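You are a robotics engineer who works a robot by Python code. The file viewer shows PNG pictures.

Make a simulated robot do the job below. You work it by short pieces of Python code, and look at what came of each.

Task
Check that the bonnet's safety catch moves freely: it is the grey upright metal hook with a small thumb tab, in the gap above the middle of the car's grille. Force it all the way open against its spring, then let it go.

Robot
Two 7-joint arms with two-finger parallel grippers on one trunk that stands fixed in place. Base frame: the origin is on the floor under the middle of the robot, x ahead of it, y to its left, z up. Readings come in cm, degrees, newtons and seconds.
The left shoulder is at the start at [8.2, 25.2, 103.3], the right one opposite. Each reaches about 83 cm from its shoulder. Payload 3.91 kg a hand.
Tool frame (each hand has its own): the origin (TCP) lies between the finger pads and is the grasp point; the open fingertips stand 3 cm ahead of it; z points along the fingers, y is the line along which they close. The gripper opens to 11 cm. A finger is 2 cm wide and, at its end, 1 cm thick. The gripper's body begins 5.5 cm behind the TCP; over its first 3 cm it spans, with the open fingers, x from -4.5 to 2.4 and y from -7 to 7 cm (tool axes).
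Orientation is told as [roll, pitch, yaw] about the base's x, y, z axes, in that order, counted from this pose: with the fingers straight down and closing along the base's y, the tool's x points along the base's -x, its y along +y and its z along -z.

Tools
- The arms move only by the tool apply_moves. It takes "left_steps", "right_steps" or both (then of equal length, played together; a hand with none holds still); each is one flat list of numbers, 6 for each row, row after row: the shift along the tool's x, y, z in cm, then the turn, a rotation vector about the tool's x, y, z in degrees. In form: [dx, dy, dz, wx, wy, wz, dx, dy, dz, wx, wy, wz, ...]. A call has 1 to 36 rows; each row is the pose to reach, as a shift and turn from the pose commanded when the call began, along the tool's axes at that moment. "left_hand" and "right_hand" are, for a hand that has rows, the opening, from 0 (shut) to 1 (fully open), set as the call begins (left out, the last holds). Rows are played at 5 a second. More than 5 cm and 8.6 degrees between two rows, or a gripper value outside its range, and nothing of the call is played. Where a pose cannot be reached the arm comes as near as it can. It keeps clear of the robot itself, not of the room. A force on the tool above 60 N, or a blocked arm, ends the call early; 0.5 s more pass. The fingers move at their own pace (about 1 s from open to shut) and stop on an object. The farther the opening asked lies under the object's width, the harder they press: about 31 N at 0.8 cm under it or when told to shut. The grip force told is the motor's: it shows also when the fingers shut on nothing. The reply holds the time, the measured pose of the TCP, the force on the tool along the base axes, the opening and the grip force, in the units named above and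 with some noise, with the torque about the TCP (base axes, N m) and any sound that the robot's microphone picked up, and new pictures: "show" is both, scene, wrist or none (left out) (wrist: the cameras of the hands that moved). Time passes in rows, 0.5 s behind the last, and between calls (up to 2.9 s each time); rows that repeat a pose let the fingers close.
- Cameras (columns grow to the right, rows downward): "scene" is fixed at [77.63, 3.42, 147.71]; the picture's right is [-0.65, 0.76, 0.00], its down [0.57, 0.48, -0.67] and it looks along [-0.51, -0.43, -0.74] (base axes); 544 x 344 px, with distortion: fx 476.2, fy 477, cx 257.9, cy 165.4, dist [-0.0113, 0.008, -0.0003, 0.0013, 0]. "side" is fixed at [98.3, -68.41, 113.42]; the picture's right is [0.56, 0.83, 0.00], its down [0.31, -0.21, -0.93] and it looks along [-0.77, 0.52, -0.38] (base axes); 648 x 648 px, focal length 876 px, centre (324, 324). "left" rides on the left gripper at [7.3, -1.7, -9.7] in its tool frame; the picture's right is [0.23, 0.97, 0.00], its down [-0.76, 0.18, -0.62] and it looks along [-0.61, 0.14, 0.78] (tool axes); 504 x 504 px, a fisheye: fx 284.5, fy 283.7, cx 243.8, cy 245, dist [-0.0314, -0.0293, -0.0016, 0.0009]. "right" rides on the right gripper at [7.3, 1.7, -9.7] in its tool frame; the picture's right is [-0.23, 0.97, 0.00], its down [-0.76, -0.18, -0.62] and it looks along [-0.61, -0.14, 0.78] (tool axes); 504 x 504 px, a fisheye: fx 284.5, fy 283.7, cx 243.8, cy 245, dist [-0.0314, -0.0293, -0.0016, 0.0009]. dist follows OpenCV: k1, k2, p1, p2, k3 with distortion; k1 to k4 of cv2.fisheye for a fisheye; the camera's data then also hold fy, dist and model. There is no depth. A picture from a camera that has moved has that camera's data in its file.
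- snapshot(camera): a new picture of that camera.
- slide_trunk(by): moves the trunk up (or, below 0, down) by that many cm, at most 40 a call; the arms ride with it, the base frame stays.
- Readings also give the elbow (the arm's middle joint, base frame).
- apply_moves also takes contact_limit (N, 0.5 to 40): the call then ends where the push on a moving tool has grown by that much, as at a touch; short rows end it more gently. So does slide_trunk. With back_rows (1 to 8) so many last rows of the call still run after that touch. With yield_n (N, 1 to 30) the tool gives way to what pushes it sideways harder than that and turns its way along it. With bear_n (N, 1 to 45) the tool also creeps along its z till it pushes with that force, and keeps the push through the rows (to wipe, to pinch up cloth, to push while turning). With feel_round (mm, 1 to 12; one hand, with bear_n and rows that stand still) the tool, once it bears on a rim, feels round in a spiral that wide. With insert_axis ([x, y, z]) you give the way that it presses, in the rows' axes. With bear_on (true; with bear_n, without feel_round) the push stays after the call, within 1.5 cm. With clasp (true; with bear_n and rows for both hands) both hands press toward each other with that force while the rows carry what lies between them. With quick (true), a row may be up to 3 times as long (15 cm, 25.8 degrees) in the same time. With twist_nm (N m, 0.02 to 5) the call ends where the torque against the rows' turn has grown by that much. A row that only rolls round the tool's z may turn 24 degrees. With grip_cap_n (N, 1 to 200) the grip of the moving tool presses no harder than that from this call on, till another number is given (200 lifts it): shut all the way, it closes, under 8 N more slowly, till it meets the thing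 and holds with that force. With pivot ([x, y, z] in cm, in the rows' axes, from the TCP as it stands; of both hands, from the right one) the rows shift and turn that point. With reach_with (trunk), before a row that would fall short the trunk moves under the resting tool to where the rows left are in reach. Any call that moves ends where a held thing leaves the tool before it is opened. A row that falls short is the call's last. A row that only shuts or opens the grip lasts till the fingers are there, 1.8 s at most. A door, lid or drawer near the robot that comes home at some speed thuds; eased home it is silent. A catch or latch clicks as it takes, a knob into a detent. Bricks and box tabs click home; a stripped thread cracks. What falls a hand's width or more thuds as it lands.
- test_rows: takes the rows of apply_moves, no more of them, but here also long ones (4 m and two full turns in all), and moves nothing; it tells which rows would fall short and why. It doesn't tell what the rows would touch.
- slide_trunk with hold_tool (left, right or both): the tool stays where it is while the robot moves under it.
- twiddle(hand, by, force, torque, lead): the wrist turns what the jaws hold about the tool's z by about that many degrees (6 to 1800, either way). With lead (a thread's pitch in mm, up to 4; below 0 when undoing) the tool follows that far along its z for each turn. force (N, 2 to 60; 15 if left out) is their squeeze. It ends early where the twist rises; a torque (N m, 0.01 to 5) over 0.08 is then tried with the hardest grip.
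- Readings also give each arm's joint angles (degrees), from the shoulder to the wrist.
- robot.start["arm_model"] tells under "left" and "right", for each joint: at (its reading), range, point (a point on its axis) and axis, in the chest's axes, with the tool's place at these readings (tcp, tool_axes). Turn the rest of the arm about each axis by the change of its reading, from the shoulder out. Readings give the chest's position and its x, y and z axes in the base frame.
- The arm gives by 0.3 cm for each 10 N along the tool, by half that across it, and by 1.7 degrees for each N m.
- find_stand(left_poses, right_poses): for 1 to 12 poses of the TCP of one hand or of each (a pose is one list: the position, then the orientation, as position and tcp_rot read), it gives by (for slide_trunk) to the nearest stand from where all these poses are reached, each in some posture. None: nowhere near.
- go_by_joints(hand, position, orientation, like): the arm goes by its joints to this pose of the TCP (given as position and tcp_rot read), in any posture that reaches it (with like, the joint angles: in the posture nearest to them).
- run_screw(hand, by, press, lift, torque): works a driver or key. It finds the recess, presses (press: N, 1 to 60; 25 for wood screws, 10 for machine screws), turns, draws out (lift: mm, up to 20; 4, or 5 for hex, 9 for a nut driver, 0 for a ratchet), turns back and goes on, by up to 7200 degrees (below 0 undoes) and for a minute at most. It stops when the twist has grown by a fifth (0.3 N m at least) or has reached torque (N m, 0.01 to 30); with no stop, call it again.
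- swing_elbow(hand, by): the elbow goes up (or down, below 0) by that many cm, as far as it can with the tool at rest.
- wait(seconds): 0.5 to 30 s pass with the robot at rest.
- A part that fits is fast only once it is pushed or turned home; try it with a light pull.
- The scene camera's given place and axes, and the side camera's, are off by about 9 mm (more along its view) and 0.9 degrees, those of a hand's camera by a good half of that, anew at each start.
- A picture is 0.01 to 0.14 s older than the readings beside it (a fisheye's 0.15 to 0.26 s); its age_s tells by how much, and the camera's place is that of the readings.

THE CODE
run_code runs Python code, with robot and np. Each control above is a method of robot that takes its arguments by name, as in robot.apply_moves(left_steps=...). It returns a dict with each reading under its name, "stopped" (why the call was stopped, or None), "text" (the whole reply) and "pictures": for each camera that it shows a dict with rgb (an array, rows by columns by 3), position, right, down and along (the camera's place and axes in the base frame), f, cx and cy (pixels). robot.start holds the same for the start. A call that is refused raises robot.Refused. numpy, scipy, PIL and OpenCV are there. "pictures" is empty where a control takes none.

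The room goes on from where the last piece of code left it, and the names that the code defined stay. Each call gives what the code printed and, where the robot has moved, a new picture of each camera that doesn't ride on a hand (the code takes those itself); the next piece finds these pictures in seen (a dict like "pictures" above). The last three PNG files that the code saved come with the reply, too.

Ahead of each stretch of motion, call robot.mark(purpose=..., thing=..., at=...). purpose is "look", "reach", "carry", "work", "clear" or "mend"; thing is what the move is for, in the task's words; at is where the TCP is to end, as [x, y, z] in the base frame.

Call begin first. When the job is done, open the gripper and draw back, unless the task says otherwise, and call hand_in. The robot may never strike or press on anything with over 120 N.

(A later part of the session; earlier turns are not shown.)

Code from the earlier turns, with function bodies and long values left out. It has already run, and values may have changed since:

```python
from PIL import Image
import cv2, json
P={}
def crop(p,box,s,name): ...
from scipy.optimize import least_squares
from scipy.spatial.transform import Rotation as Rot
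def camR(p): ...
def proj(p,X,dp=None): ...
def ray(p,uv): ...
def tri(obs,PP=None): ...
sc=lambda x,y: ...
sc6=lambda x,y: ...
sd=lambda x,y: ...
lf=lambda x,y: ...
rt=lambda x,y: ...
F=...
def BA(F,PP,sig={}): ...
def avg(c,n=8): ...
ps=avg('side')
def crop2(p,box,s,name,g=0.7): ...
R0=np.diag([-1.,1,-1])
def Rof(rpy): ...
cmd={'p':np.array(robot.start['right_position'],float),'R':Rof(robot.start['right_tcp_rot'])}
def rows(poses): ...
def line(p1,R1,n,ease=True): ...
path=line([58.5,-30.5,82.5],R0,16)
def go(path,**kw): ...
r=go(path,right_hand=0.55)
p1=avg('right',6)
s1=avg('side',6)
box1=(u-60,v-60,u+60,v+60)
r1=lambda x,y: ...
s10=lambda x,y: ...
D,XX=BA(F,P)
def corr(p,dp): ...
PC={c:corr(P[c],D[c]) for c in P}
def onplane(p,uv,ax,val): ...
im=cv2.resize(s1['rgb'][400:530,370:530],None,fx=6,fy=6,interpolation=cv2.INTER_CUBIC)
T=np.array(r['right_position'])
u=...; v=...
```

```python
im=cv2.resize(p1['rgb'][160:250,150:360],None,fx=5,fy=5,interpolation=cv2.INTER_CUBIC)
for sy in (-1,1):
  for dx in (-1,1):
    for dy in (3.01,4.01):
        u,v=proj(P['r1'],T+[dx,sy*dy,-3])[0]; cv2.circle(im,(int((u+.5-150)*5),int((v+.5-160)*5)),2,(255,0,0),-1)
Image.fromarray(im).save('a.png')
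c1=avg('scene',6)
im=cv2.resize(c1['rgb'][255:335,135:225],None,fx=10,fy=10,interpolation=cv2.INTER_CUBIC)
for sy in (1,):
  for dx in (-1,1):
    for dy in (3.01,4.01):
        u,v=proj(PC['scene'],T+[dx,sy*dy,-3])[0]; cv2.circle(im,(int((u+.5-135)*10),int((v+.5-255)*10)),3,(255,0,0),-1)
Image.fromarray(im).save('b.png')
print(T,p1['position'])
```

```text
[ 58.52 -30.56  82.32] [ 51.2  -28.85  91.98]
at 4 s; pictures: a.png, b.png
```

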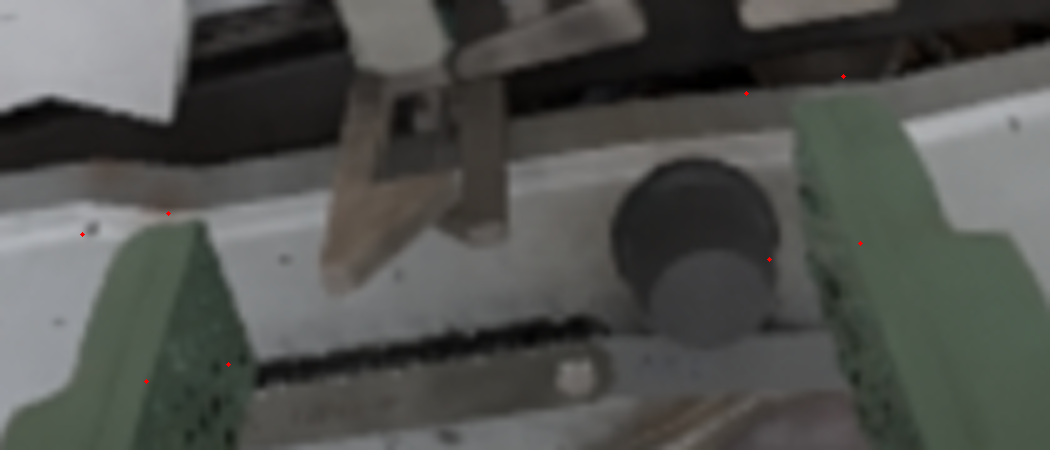

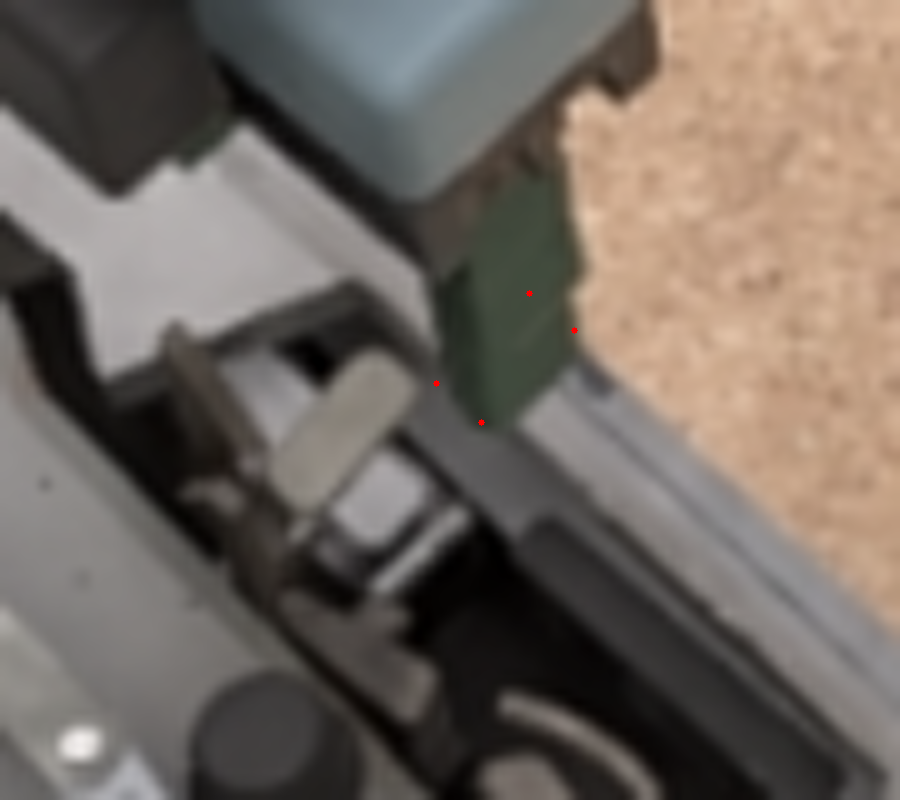

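```python
F.pop('dot1',None)
h5=lambda x,y:(150+x/5-.5,160+y/5-.5)
s6=lambda x,y:(370+x/6-.5,400+y/6-.5)
c10=lambda x,y:(135+x/10-.5,255+y/10-.5)
K=[('side',T+[-1,-4.01,-3],s6(140,567)),('side',T+[1,-4.01,-3],s6(245,646)),('side',T+[1,-3.01,-3],s6(312,620)),
('side',T+[-1,3.01,-3],s6(595,398)),('side',T+[1,3.01,-3],s6(698,463)),('side',T+[1,4.01,-3],s6(760,437)),
('r1',T+[-1,-3.01,-3],h5(203,219)),('r1',T+[1,-3.01,-3],h5(259,368)),('r1',T+[-1,3.01,-3],h5(793,100)),('r1',T+[-1,4.01,-3],h5(885,88)),
('scene',T+[1,4.01,-3],c10(492,442)),('scene',T+[-1,4.01,-3],c10(582,352))]
def BA2(F,PP,K,grp):
    gs=sorted(set(grp.values())); ks=list(F); n=6*len(gs)
    x0=np.concatenate([np.zeros(n)]+[tri(F[k],PP) for k in ks])
    dp=lambda x,c:x[6*gs.index(grp[c]):][:6]
    def res(x):
        r=[]
        for i,g in enumerate(gs):
            s=0.55 if g in('left','right') else 1
            r+=list(x[6*i:6*i+3]/(0.55*s))+list(x[6*i+3:6*i+6]/(0.52*s))
        for j,k in enumerate(ks):
            for c,uv in F[k].items(): r+=list((proj(PP[c],x[n+3*j:][:3],dp(x,c))[0]-uv)/0.7)
        for c,X,uv in K: r+=list((proj(PP[c],X,dp(x,c))[0]-uv)/1.0)
        return np.array(r)
    s=least_squares(res,x0,loss='soft_l1')
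    D={c:dp(s.x,c) for c in PP}; XX={k:s.x[n+3*j:][:3] for j,k in enumerate(ks)}
    for c in D: print(c,D[c].round(2))
    for k in XX: print(k,XX[k].round(2),{c:(proj(PP[c],XX[k],D[c])[0]-F[k][c]).round(1).tolist() for c in F[k]})
    print([(c,(proj(PP[c],X,D[c])[0]-uv).round(1).tolist()) for c,X,uv in K])
    return D,XX
D,XX=BA2(F,P,K,dict(scene='scene',side='side',left='left',right='right',r1='right'))
PC={c:corr(P[c],D[c]) for c in P}
print('tab outline'); 
for q in [(250,290),(270,258),(360,252),(385,275),(425,370),(465,470),(315,500)]: print(q,onplane(PC['r1'],r1(*q),2,XX['tabroot'][2]-.1))
print('tab side view')
for q in [(110,470),(160,420),(245,410),(350,470),(490,590),(355,640)]: print(q,onplane(PC['side'],s10(*q),2,XX['tabroot'][2]-.1))
print('tab scene view')
for q in [(500,215),(585,265),(380,375),(440,430)]: print(q,onplane(PC['scene'],sc(*q),2,XX['tabroot'][2]-.1))
print('side, on hook back plane')
for q in [(432,130),(462,112),(607,270),(475,335),(470,520),(490,610),(390,810),(450,785)]: print(q,onplane(PC['side'],s10(*q),0,XX['talltop'][0]+.25))
print('gap side',onplane(PC['r1'],r1(22,595),2,69.8), tri(dict(r1=r1(22,595),left=lf(185,390),scene=sc(143,262),right=rt(105,397)),PC))
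print('pin root',tri(dict(r1=r1(560,395),left=lf(472,400),scene=sc(528,540),right=rt(388,310)),PC))
print('light plate corner',tri(dict(r1=r1(465,345),left=lf(450,335),scene=sc(520,478)),PC))
print('block corner',tri(dict(r1=r1(775,460),left=lf(570,448),scene=sc(578,730),right=rt(485,330)),PC))
```

```text
scene [-0.02  0.07 -0.35  0.23 -0.36 -0.21]
side [-0.16  0.36 -0.03 -0.09  0.02  0.55]
left [-0.51 -0.24  0.11 -0.14  0.38 -0.34]
right [-0.27 -0.4  -0.15  0.62 -0.19  0.17]
r1 [-0.27 -0.4  -0.15  0.62 -0.19  0.17]
talltop [ 60.63 -33.31  75.97] {'scene': [0.0, 0.3], 'side': [0.3, -0.0], 'left': [-1.1, -0.1], 'right': [0.1, -0.1], 'r1': [-0.2, -0.1]}
shorttop [ 61.51 -31.45  74.06] {'scene': [0.3, 0.0], 'side': [-0.1, 0.2], 'left': [-0.2, 0.6], 'right': [0.8, 1.0], 'r1': [-0.1, -0.3]}
tabend [ 57.23 -32.65  70.59] {'scene': [0.6, 0.3], 'side': [0.3, -0.1], 'left': [0.3, -0.3], 'right': [-0.1, -0.0], 'r1': [-0.6, 0.2]}
bump [ 63.78 -28.37  73.6 ] {'scene': [-0.3, -0.3], 'side': [0.2, -0.0], 'right': [-0.2, -0.0], 'r1': [0.1, -0.2]}
gapcornerR [ 56.3  -34.99  69.67] {'scene': [-0.1, 0.1], 'side': [0.5, 0.0], 'left': [0.1, -0.4], 'right': [0.1, 0.1], 'r1': [-0.6, -0.1]}
gapcornerL [ 56.85 -21.53  69.77] {'scene': [-0.6, 0.2], 'side': [-0.2, -0.0], 'left': [0.1, 0.5], 'r1': [0.1, -0.3]}
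rivet [ 65.63 -30.76  72.62] {'scene': [0.1, 0.1], 'side': [-0.1, 0.0], 'r1': [0.0, 0.1]}
tallnose [ 60.68 -31.72  73.98] {'scene': [0.6, -1.1], 'side': [-0.2, 0.3], 'r1': [0.3, 0.3]}
pinend [ 57.88 -30.6   68.86] {'scene': [0.4, -0.0], 'left': [0.4, 0.3], 'right': [-0.1, 0.1], 'r1': [-0.2, 0.0]}
tabroot [ 60.15 -32.41  70.8 ] {'scene': [-0.8, -0.1], 'left': [-1.0, -1.3], 'right': [0.1, -0.1], 'r1': [0.5, 0.0]}
emblem [ 54.23 -31.76  67.62] {'scene': [-0.1, -0.1], 'left': [0.2, -0.1], 'right': [-0.1, 0.3], 'r1': [0.0, -0.1]}
[('side', [-0.4, -0.5]), ('side', [0.2, 0.0]), ('side', [0.3, -0.2]), ('side', [-1.6, -1.1]), ('side', [0.1, 0.2]), ('side', [-0.2, 0.6]), ('r1', [0.5, -0.2]), ('r1', [1.0, 0.0]), ('r1', [-1.0, 0.5]), ('r1', [-0.2, -0.3]), ('scene', [-0.3, 0.3]), ('scene', [-0.0, 0.1])]
tab outline
(250, 290) [ 57.46 -33.21  70.7 ]
(270, 258) [ 57.18 -32.93  70.7 ]
(360, 252) [ 57.34 -32.07  70.7 ]
(385, 275) [ 57.63 -31.89  70.7 ]
(425, 370) [ 58.7  -31.76  70.7 ]
(465, 470) [ 59.86 -31.63  70.7 ]
(315, 500) [ 59.83 -33.19  70.7 ]
tab side view
(110, 470) [ 57.43 -33.32  70.7 ]
(160, 420) [ 57.18 -32.64  70.7 ]
(245, 410) [ 57.44 -32.03  70.7 ]
(350, 470) [ 58.41 -31.82  70.7 ]
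(490, 590) [ 60.01 -31.83  70.7 ]
(355, 640) [ 59.89 -33.01  70.7 ]
tab scene view
(500, 215) [ 57.53 -33.34  70.7 ]
(585, 265) [ 57.31 -32.04  70.7 ]
(380, 375) [ 59.95 -32.89  70.7 ]
(440, 430) [ 59.97 -31.8   70.7 ]
side, on hook back plane
(432, 130) [ 60.88 -33.51  76.  ]
(462, 112) [ 60.88 -33.24  76.04]
(607, 270) [ 60.88 -31.75  74.07]
(475, 335) [ 60.88 -32.97  74.04]
(470, 520) [ 60.88 -32.9   72.4 ]
(490, 610) [ 60.88 -32.64  71.49]
(390, 810) [ 60.88 -33.48  70.09]
(450, 785) [ 60.88 -32.91  70.05]
gap side [ 60.51 -36.78  69.8 ] [ 60.58375885 -36.8962244   69.74405529]
pin root [ 59.97274562 -30.56726028  69.36798552]
light plate corner [ 59.2934381  -31.48284538  68.5939477 ]
block corner [ 61.12659313 -28.45845925  69.11891415]
at 4 s; pictures: none, as the robot has not moved
```

```python
cmd['p']=np.array([58.52,-30.56,82.3])
robot.mark(purpose='reach',thing="safety catch's thumb tab",at=[58.65,-30.25,72.95])
r=go(line([58.65,-30.25,73.5],R0,8),right_hand=0.0)
def look(tag=''):
    s=corr(avg('side',5),D['side']); h=avg('right',5); h=corr(h,D['r1'])
    crop2(s,(370,510,500,640),7,'a.png',0.75); crop2(h,(150,130,330,310),5,'b.png',0.75)
    return s,h
s2,h2=look()
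```

```text
t: 5.6
right_position: [58.68, -30.29, 73.48]
right_tcp_rot: [0.0, -0.1, -0.1]
right_ft_force: [0.7, -0.5, 0.3]
right_ft_torque: [-0.01, -0.03, -0.03]
right_width: 0.01
right_gripper_force: 21.0
right_joint angles: [-44.6, 141.1, 50.8, 83.1, 104.5, -60.1, 37.3]
right_elbow: [35.32, -44.27, 107.26]
right joints allow a turn about the tool's z of: [130.0, -210.0]
trunk travel left (down, up): [-29.4, 22.0]
chest position: [6.6, -0.03, 104.58]
chest axes: [[0.8304, 0.0, -0.5572], [0.0, 1.0, 0.0], [0.5572, 0.0, 0.8304]]
at 6 s; pictures: scene, side, a.png, b.png
```

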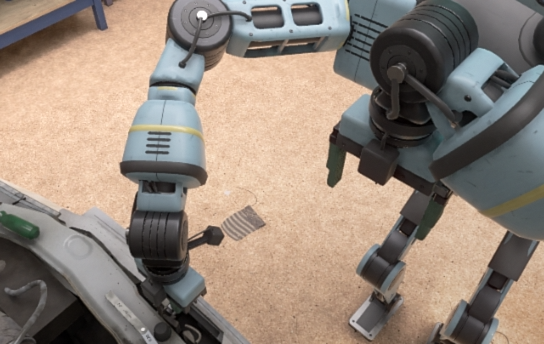

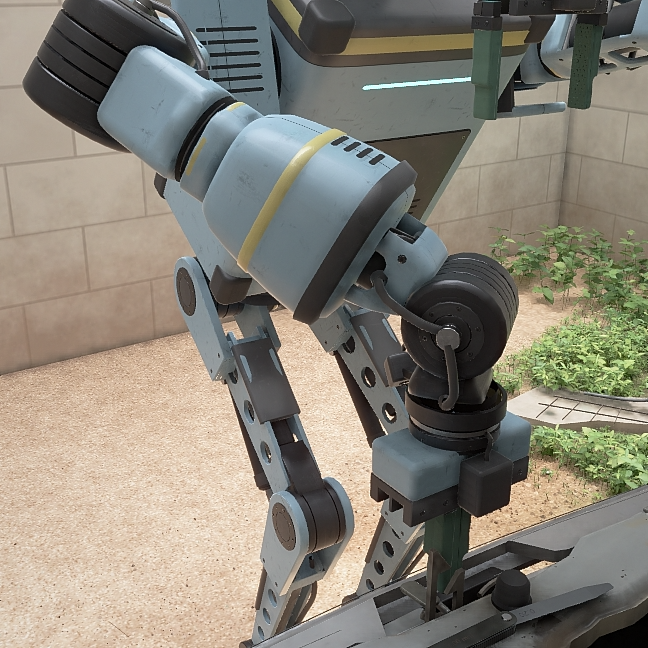

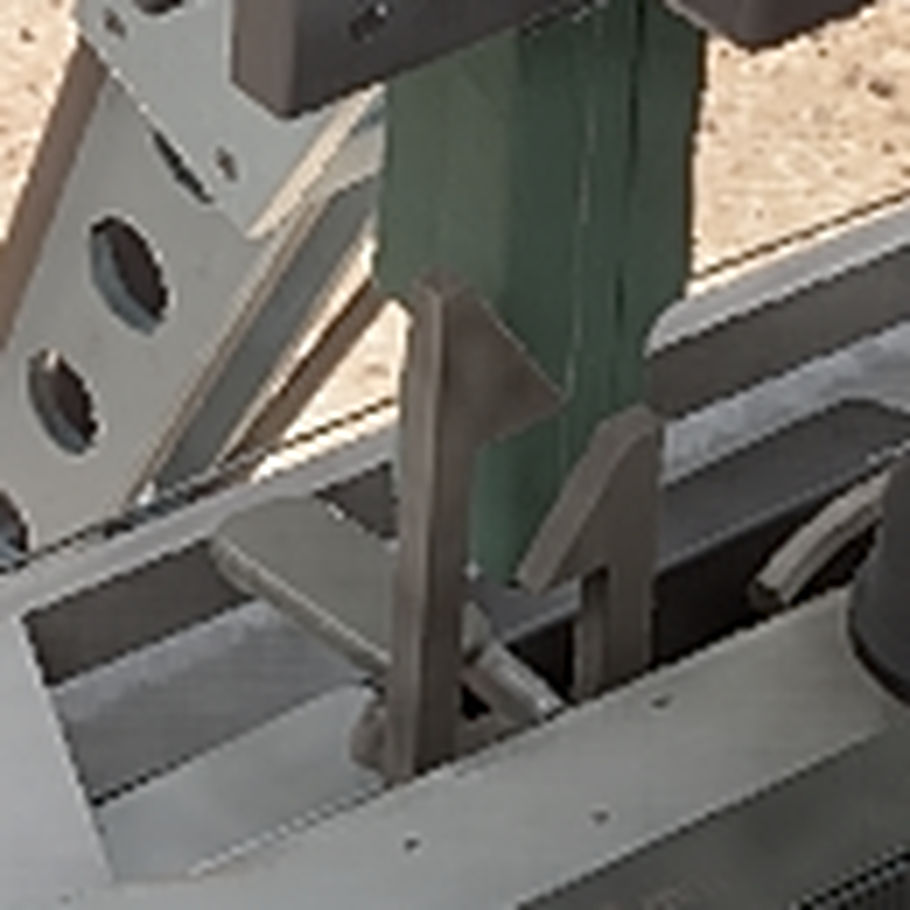

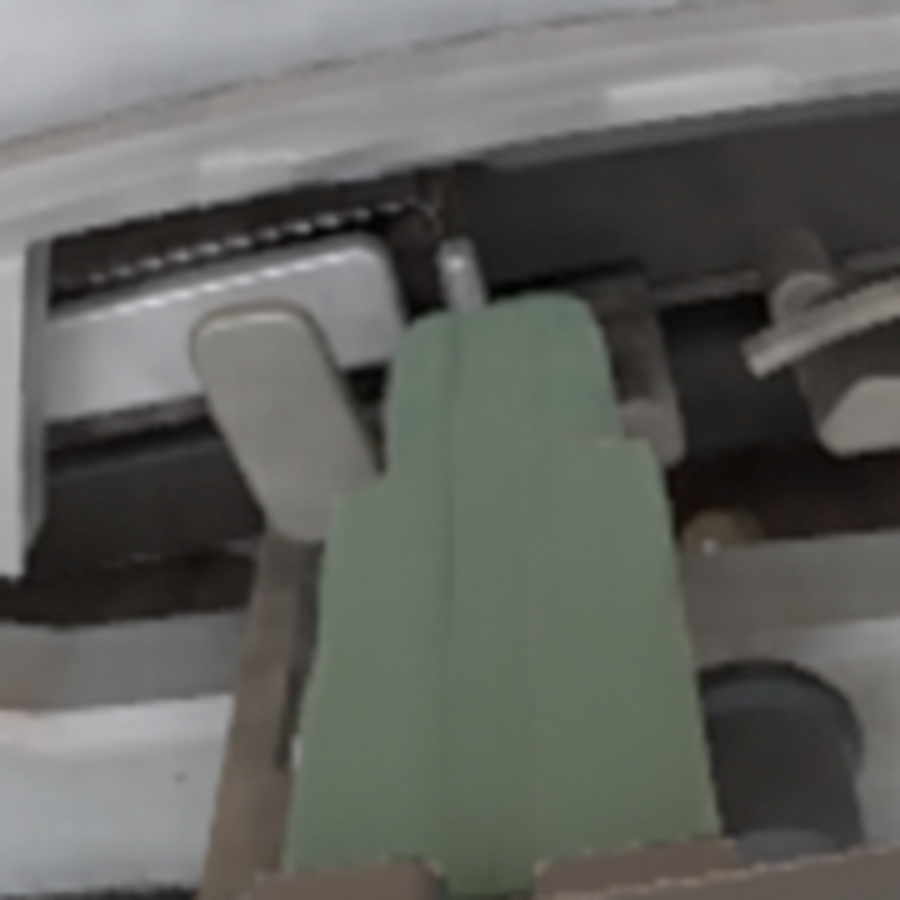

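```python
robot.mark(purpose='work',thing="safety catch's thumb tab",at=[58.65,-31.8,72.8])
pts=[(58.65,-30.3,73.1),(58.65,-30.45,72.85),(58.65,-30.75,72.8),(58.65,-31.05,72.8),(58.65,-31.35,72.8),(58.65,-31.6,72.8),(58.65,-31.8,72.8)]
r=go([(np.array(p),R0) for p in pts],contact_limit=18)
s3,h3=look()
```

```text
t: 7.3
right_position: [58.62, -31.25, 72.88]
right_tcp_rot: [0.6, -0.2, 0.2]
right_ft_force: [-0.2, 9.1, -0.2]
right_ft_torque: [0.2, 0.0, 0.04]
right_width: 0.01
right_gripper_force: 21.0
right_joint angles: [-45.2, 139.9, 50.7, 82.5, 104.8, -59.3, 35.1]
right_elbow: [34.84, -44.7, 106.35]
right joints allow a turn about the tool's z of: [140.0, -200.0]
trunk travel left (down, up): [-29.4, 22.0]
chest position: [6.52, 0.04, 104.51]
chest axes: [[0.8304, -0.0003, -0.5572], [0.0, 1.0, -0.0006], [0.5572, 0.0005, 0.8304]]
at 7 s; pictures: scene, side, a.png, b.png
```

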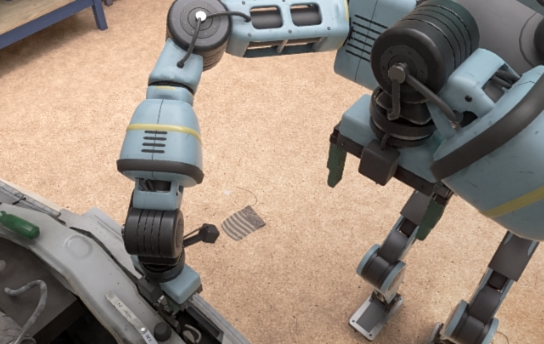

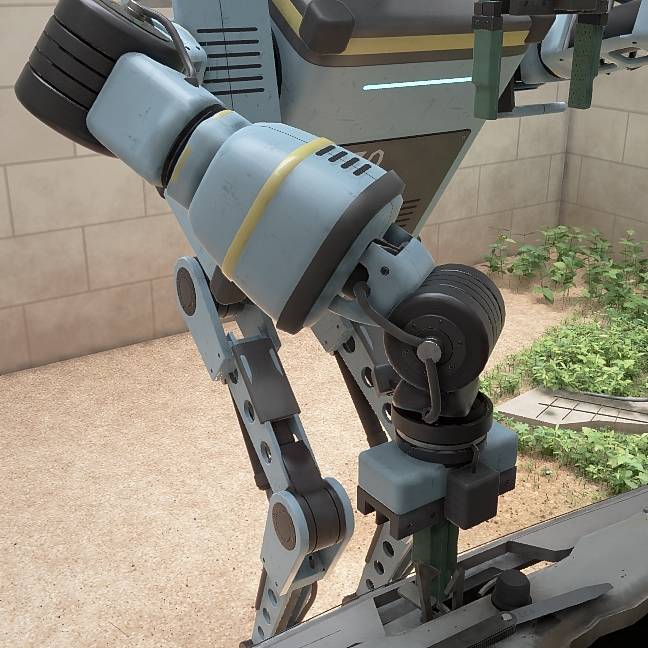

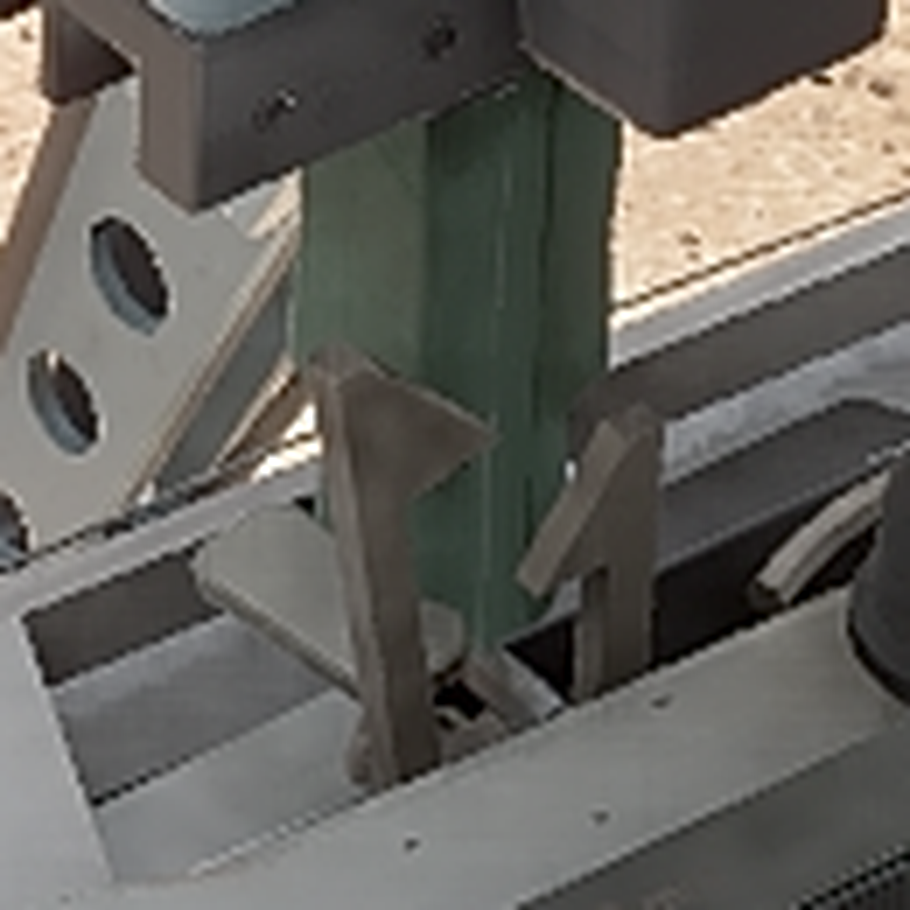

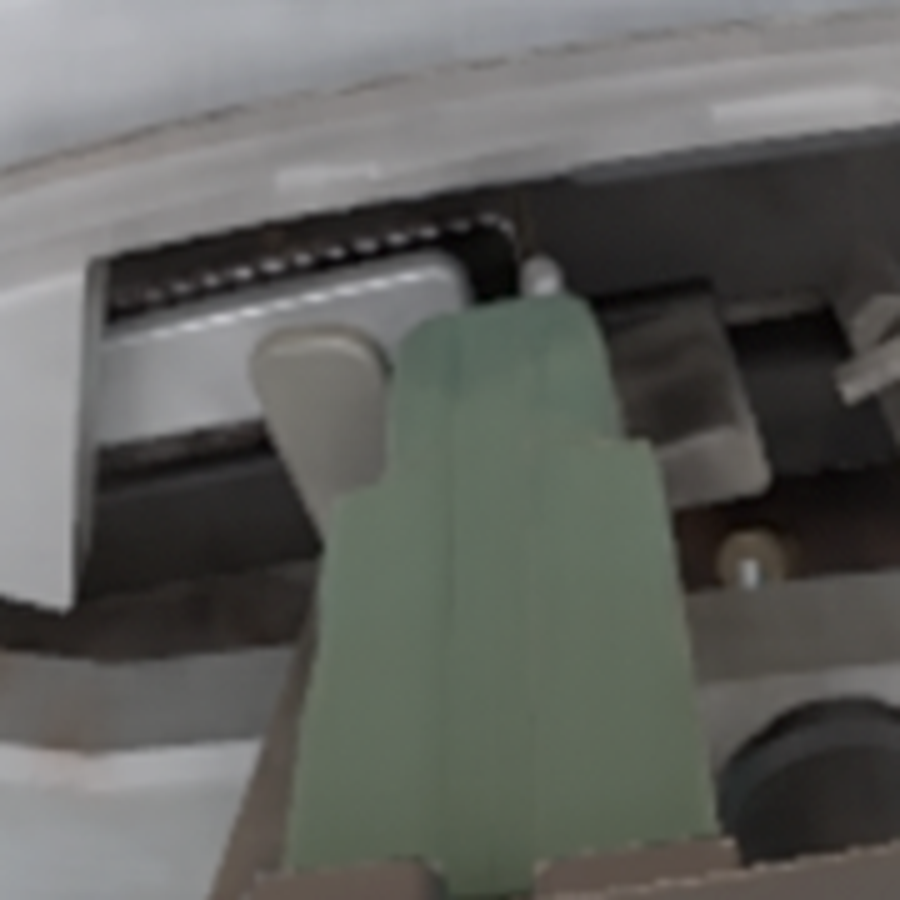

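```python
s7=lambda x,y:(370+x/7-.5,510+y/7-.5)
def hookpts(L): return np.array([onplane(PC['side'],s7(*q),0,60.88)[1:] for q in L])
A=hookpts([(442,300),(565,398),(473,443)])
def fit(L):
    B=hookpts(L); a=A-A.mean(0); b=B-B.mean(0)
    th=np.arctan2((a[:,0]*b[:,1]-a[:,1]*b[:,0]).sum(),(a*b).sum())
    Rm=np.array([[np.cos(th),-np.sin(th)],[np.sin(th),np.cos(th)]])
    c=np.linalg.solve(np.eye(2)-Rm,B.mean(0)-Rm@A.mean(0)); print(A,B,np.degrees(th),c)
fit([(342,382),(497,438),(412,500)])
e0=hookpts([(442,300),(413,775)]); e1=hookpts([(342,382),(400,780)])
for e in(e0,e1): d=e[0]-e[1]; print(e,np.degrees(np.arctan2(-d[0],d[1])))
th=np.radians(np.degrees(np.arctan2(-(e1[0]-e1[1])[0],(e1[0]-e1[1])[1]))-np.degrees(np.arctan2(-(e0[0]-e0[1])[0],(e0[0]-e0[1])[1])))
Rm=np.array([[np.cos(th),-np.sin(th)],[np.sin(th),np.cos(th)]])
B=hookpts([(342,382),(497,438),(412,500)])
print(np.linalg.solve(np.eye(2)-Rm,B.mean(0)-Rm@A.mean(0)))
```

```text
[[-33.52  76.01]
 [-31.75  74.08]
 [-32.97  74.05]] [[-34.76  75.55]
 [-32.64  73.97]
 [-33.74  73.69]] 11.790725181688781 [-31.72890777  69.8775081 ]
[[-33.52  76.01]
 [-33.48  70.12]] 0.38909948190258814
[[-34.76  75.55]
 [-33.65  70.14]] 11.594781303749642
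[-31.64999439  69.63143412]
at 7 s; pictures: none, as the robot has not moved
```

```python
robot.mark(purpose='work',thing="safety catch's thumb tab",at=[58.65,-32.7,72.62])
r=go(line([58.65,-32.7,72.62],R0,5,ease=False),contact_limit=16)
s4,h4=look()
```

```text
t: 8.7
right_position: [58.57, -31.83, 72.75]
right_tcp_rot: [1.2, -0.2, 0.6]
right_ft_force: [-0.2, 18.6, 1.3]
right_ft_torque: [0.46, 0.04, 0.16]
right_width: 0.01
right_gripper_force: 20.5
right_joint angles: [-45.4, 139.1, 50.9, 82.2, 105.3, -59.1, 33.4]
right_elbow: [34.85, -45.04, 106.61]
right joints allow a turn about the tool's z of: [140.0, -200.0]
trunk travel left (down, up): [-29.4, 22.0]
chest position: [6.61, 0.06, 104.47]
chest axes: [[0.8305, -0.0007, -0.5571], [0.0, 1.0, -0.0014], [0.5571, 0.0011, 0.8305]]
heard: thud
at 9 s; pictures: scene, side, a.png, b.png
```

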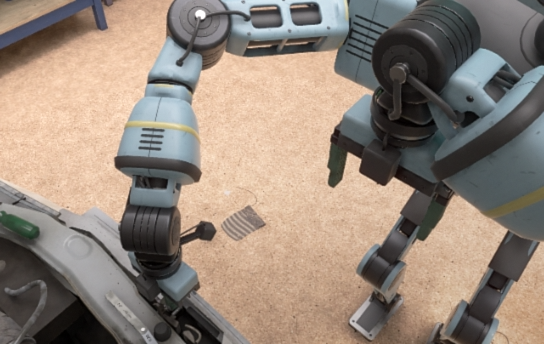

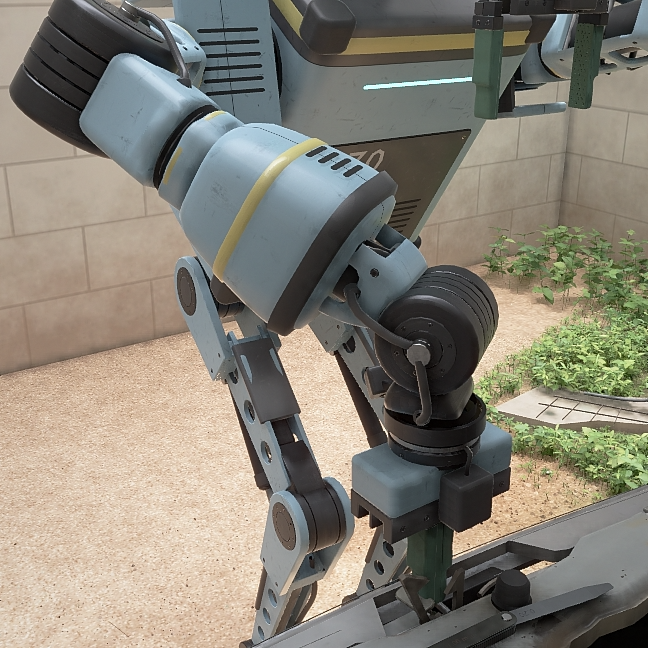

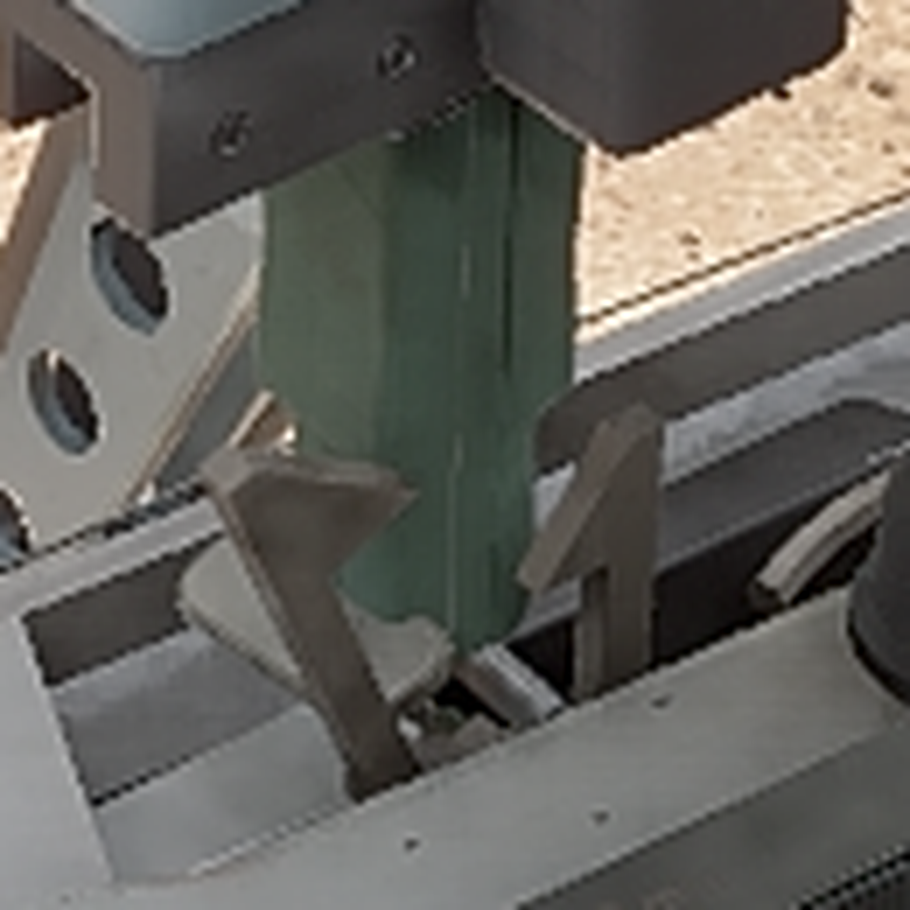

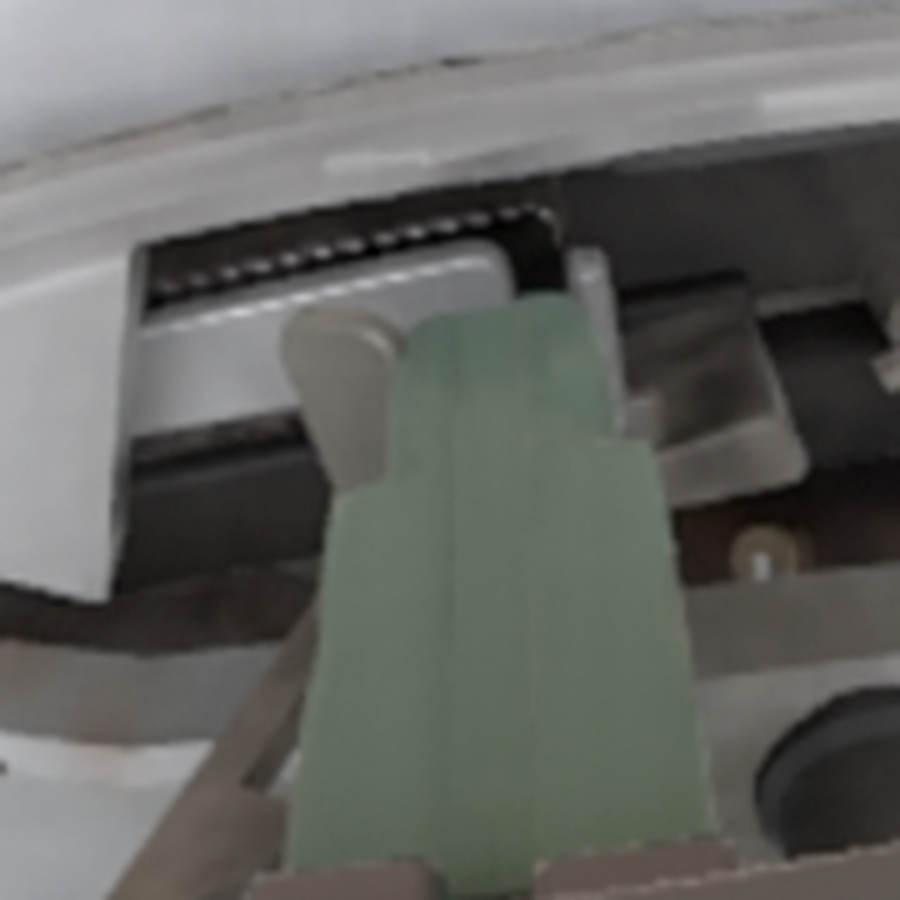

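```python
fit([(225,493),(413,494),(335,572)])
robot.mark(purpose='work',thing="safety catch's thumb tab",at=[58.65,-33.1,72.6])
r=go(line([58.65,-33.1,72.6],R0,3,ease=False),contact_limit=14)
s5,h5=look()
a=np.hstack([s4['rgb'][560:640,385:455],s5['rgb'][560:640,385:455]])
crop2({'rgb':a},(0,0,140,80),8,'c.png')
```

```text
[[-33.52  76.01]
 [-31.75  74.08]
 [-32.97  74.05]] [[-36.19  74.84]
 [-33.73  73.76]
 [-34.71  73.23]] 25.203569498932826 [-32.08952766  69.56449426]
t: 9.5
right_position: [58.58, -31.9, 72.85]
right_tcp_rot: [1.5, -0.3, 0.7]
right_ft_force: [-0.2, 22.4, 2.7]
right_ft_torque: [0.53, 0.01, 0.22]
right_width: 0.01
right_gripper_force: 21.0
right_joint angles: [-45.5, 138.9, 51.0, 82.0, 105.5, -59.0, 32.9]
right_elbow: [34.57, -45.27, 106.55]
right joints allow a turn about the tool's z of: [140.0, -200.0]
trunk travel left (down, up): [-29.4, 22.0]
chest position: [6.6, 0.09, 104.47]
chest axes: [[0.8305, -0.0009, -0.557], [0.0, 1.0, -0.0017], [0.557, 0.0014, 0.8305]]
at 10 s; pictures: scene, side, a.png, b.png, c.png
```

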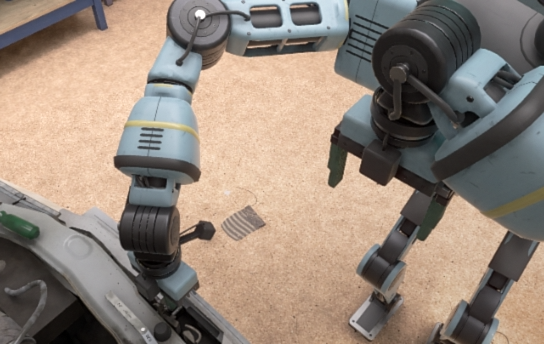

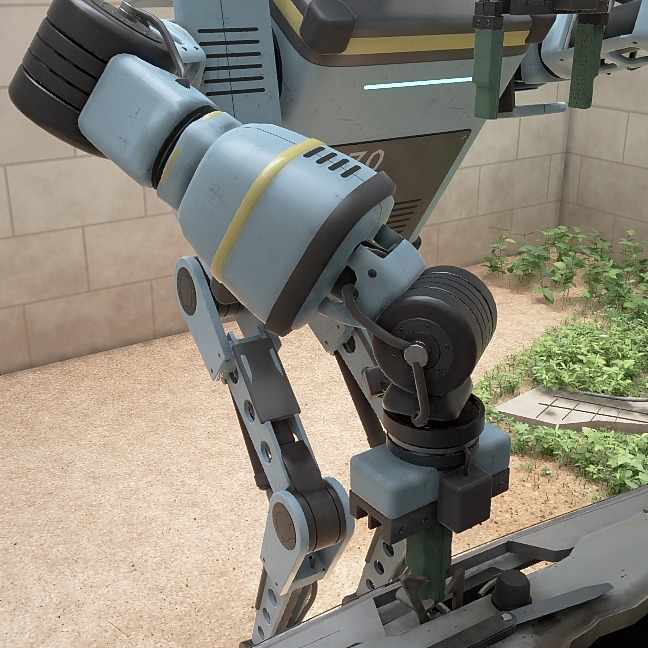

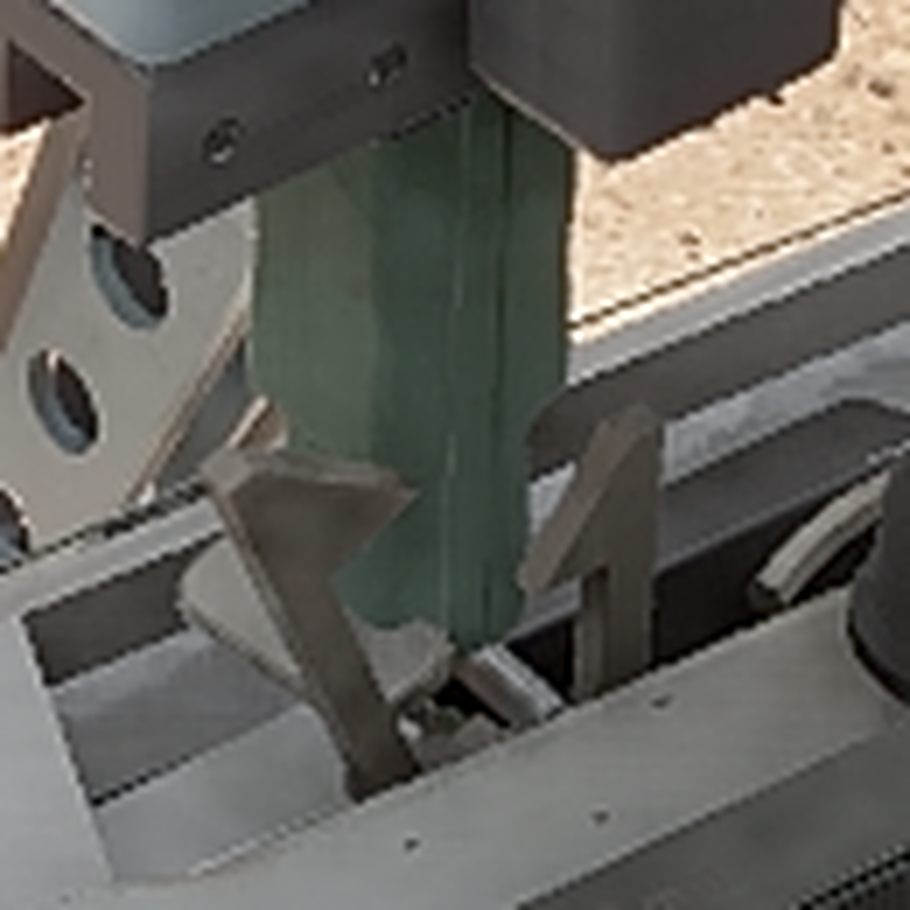

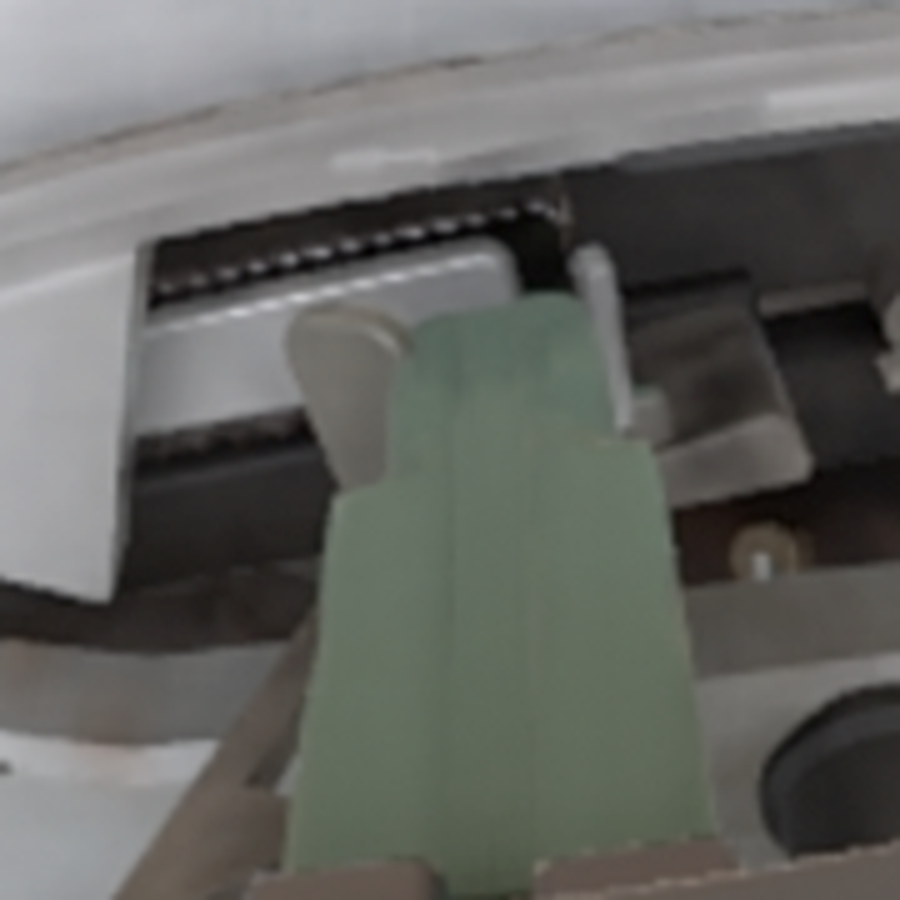

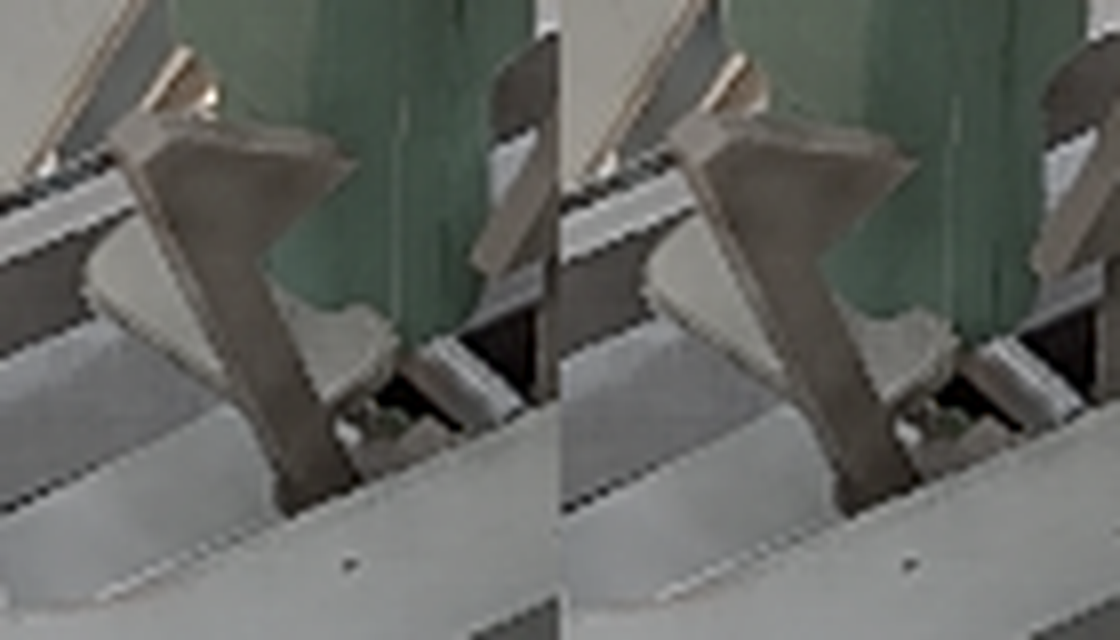

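```python
robot.mark(purpose='clear',thing="bonnet's safety catch",at=[53,-31,90])
pts=[(58.65,-32.7,72.62),(58.65,-32.15,72.7),(58.65,-31.6,72.8),(58.65,-31.1,72.8),(58.65,-30.6,72.9),(58.65,-30.3,73.4),(58.6,-30.25,74.5),(58.5,-30.25,76)]
r=go([(np.array(p),R0) for p in pts])
if r['stopped'] is None and np.linalg.norm(r['right_ft_force'])<3:
    p0=cmd['p'].copy(); pa=np.array([58.3,-30.25,84]); pe=np.array([53,-31,90.])
    path=[]
    for i in range(1,10):
        t=i/9; s=t*t*(3-2*t); path.append(((1-s)**2*p0+2*s*(1-s)*pa+s*s*pe,R0))
    r=go(path,right_hand=1.0)
s6_=avg('side',6)
a=np.hstack([ps['rgb'][520:648,385:625]]); b=s6_['rgb'][520:648,385:625]
crop2({'rgb':np.vstack([a,b])},(0,0,240,256),4,'c.png')
```

```text
t: 11.5
right_position: [58.53, -30.19, 76.14]
right_tcp_rot: [0.0, -0.1, 0.0]
right_ft_force: [0.1, 0.1, -0.2]
right_ft_torque: [-0.01, 0.0, 0.02]
right_width: 0.01
right_gripper_force: 21.1
right_joint angles: [-41.1, 140.2, 50.8, 85.1, 105.7, -62.3, 37.5]
right_elbow: [34.86, -44.77, 108.59]
right joints allow a turn about the tool's z of: [140.0, -210.0]
trunk travel left (down, up): [-29.4, 22.0]
chest position: [6.44, 0.07, 104.47]
chest axes: [[0.8304, 0.0, -0.5571], [0.0, 1.0, -0.0001], [0.5571, 0.0001, 0.8304]]
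t: 13.8
right_position: [52.93, -30.91, 90.03]
right_tcp_rot: [0.0, -0.2, 0.0]
right_ft_force: [0.3, -0.3, 0.2]
right_ft_torque: [0.0, 0.0, 0.0]
right_width: 10.97
right_gripper_force: 0.0
right_joint angles: [-22.1, 130.3, 53.2, 100.6, 109.4, -77.2, 41.8]
right_elbow: [28.34, -49.09, 114.77]
right joints allow a turn about the tool's z of: [140.0, -210.0]
trunk travel left (down, up): [-29.4, 22.0]
chest position: [6.49, -0.01, 104.38]
chest axes: [[0.8296, 0.0, -0.5583], [0.0, 1.0, 0.0], [0.5583, 0.0, 0.8296]]
at 14 s; pictures: scene, side, c.png
```

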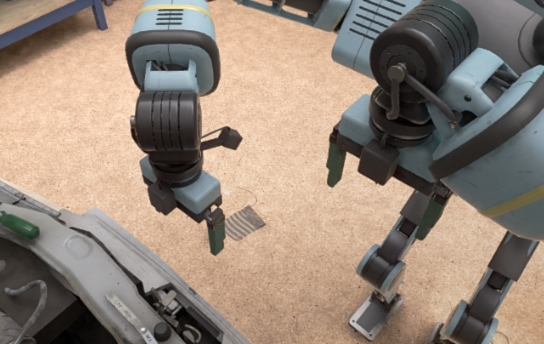

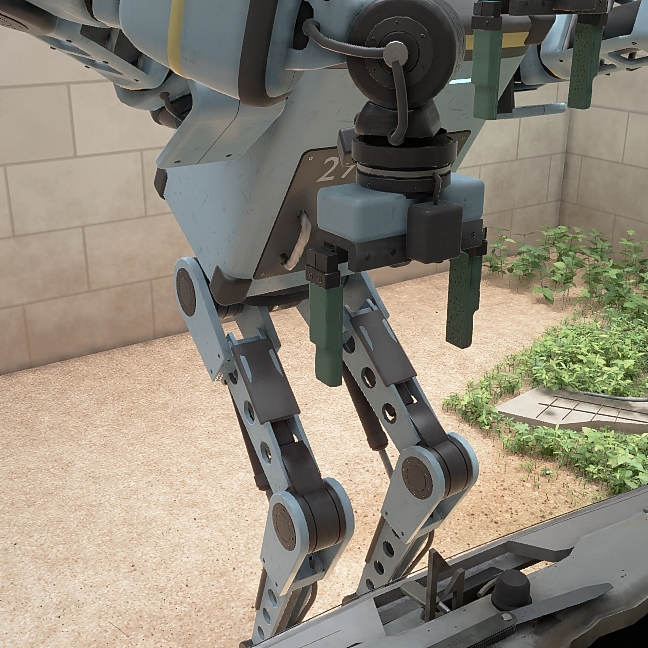

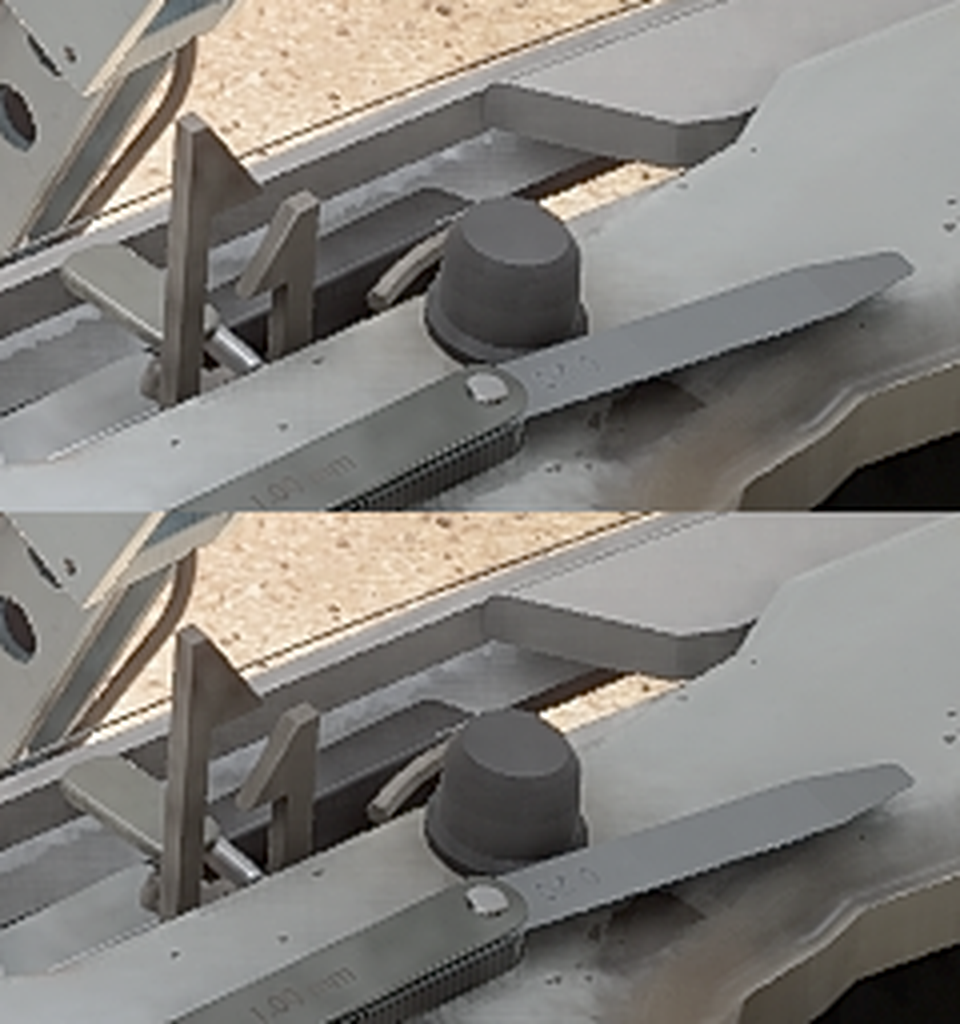

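Request:
hand_in()

```text
Handed in.
```

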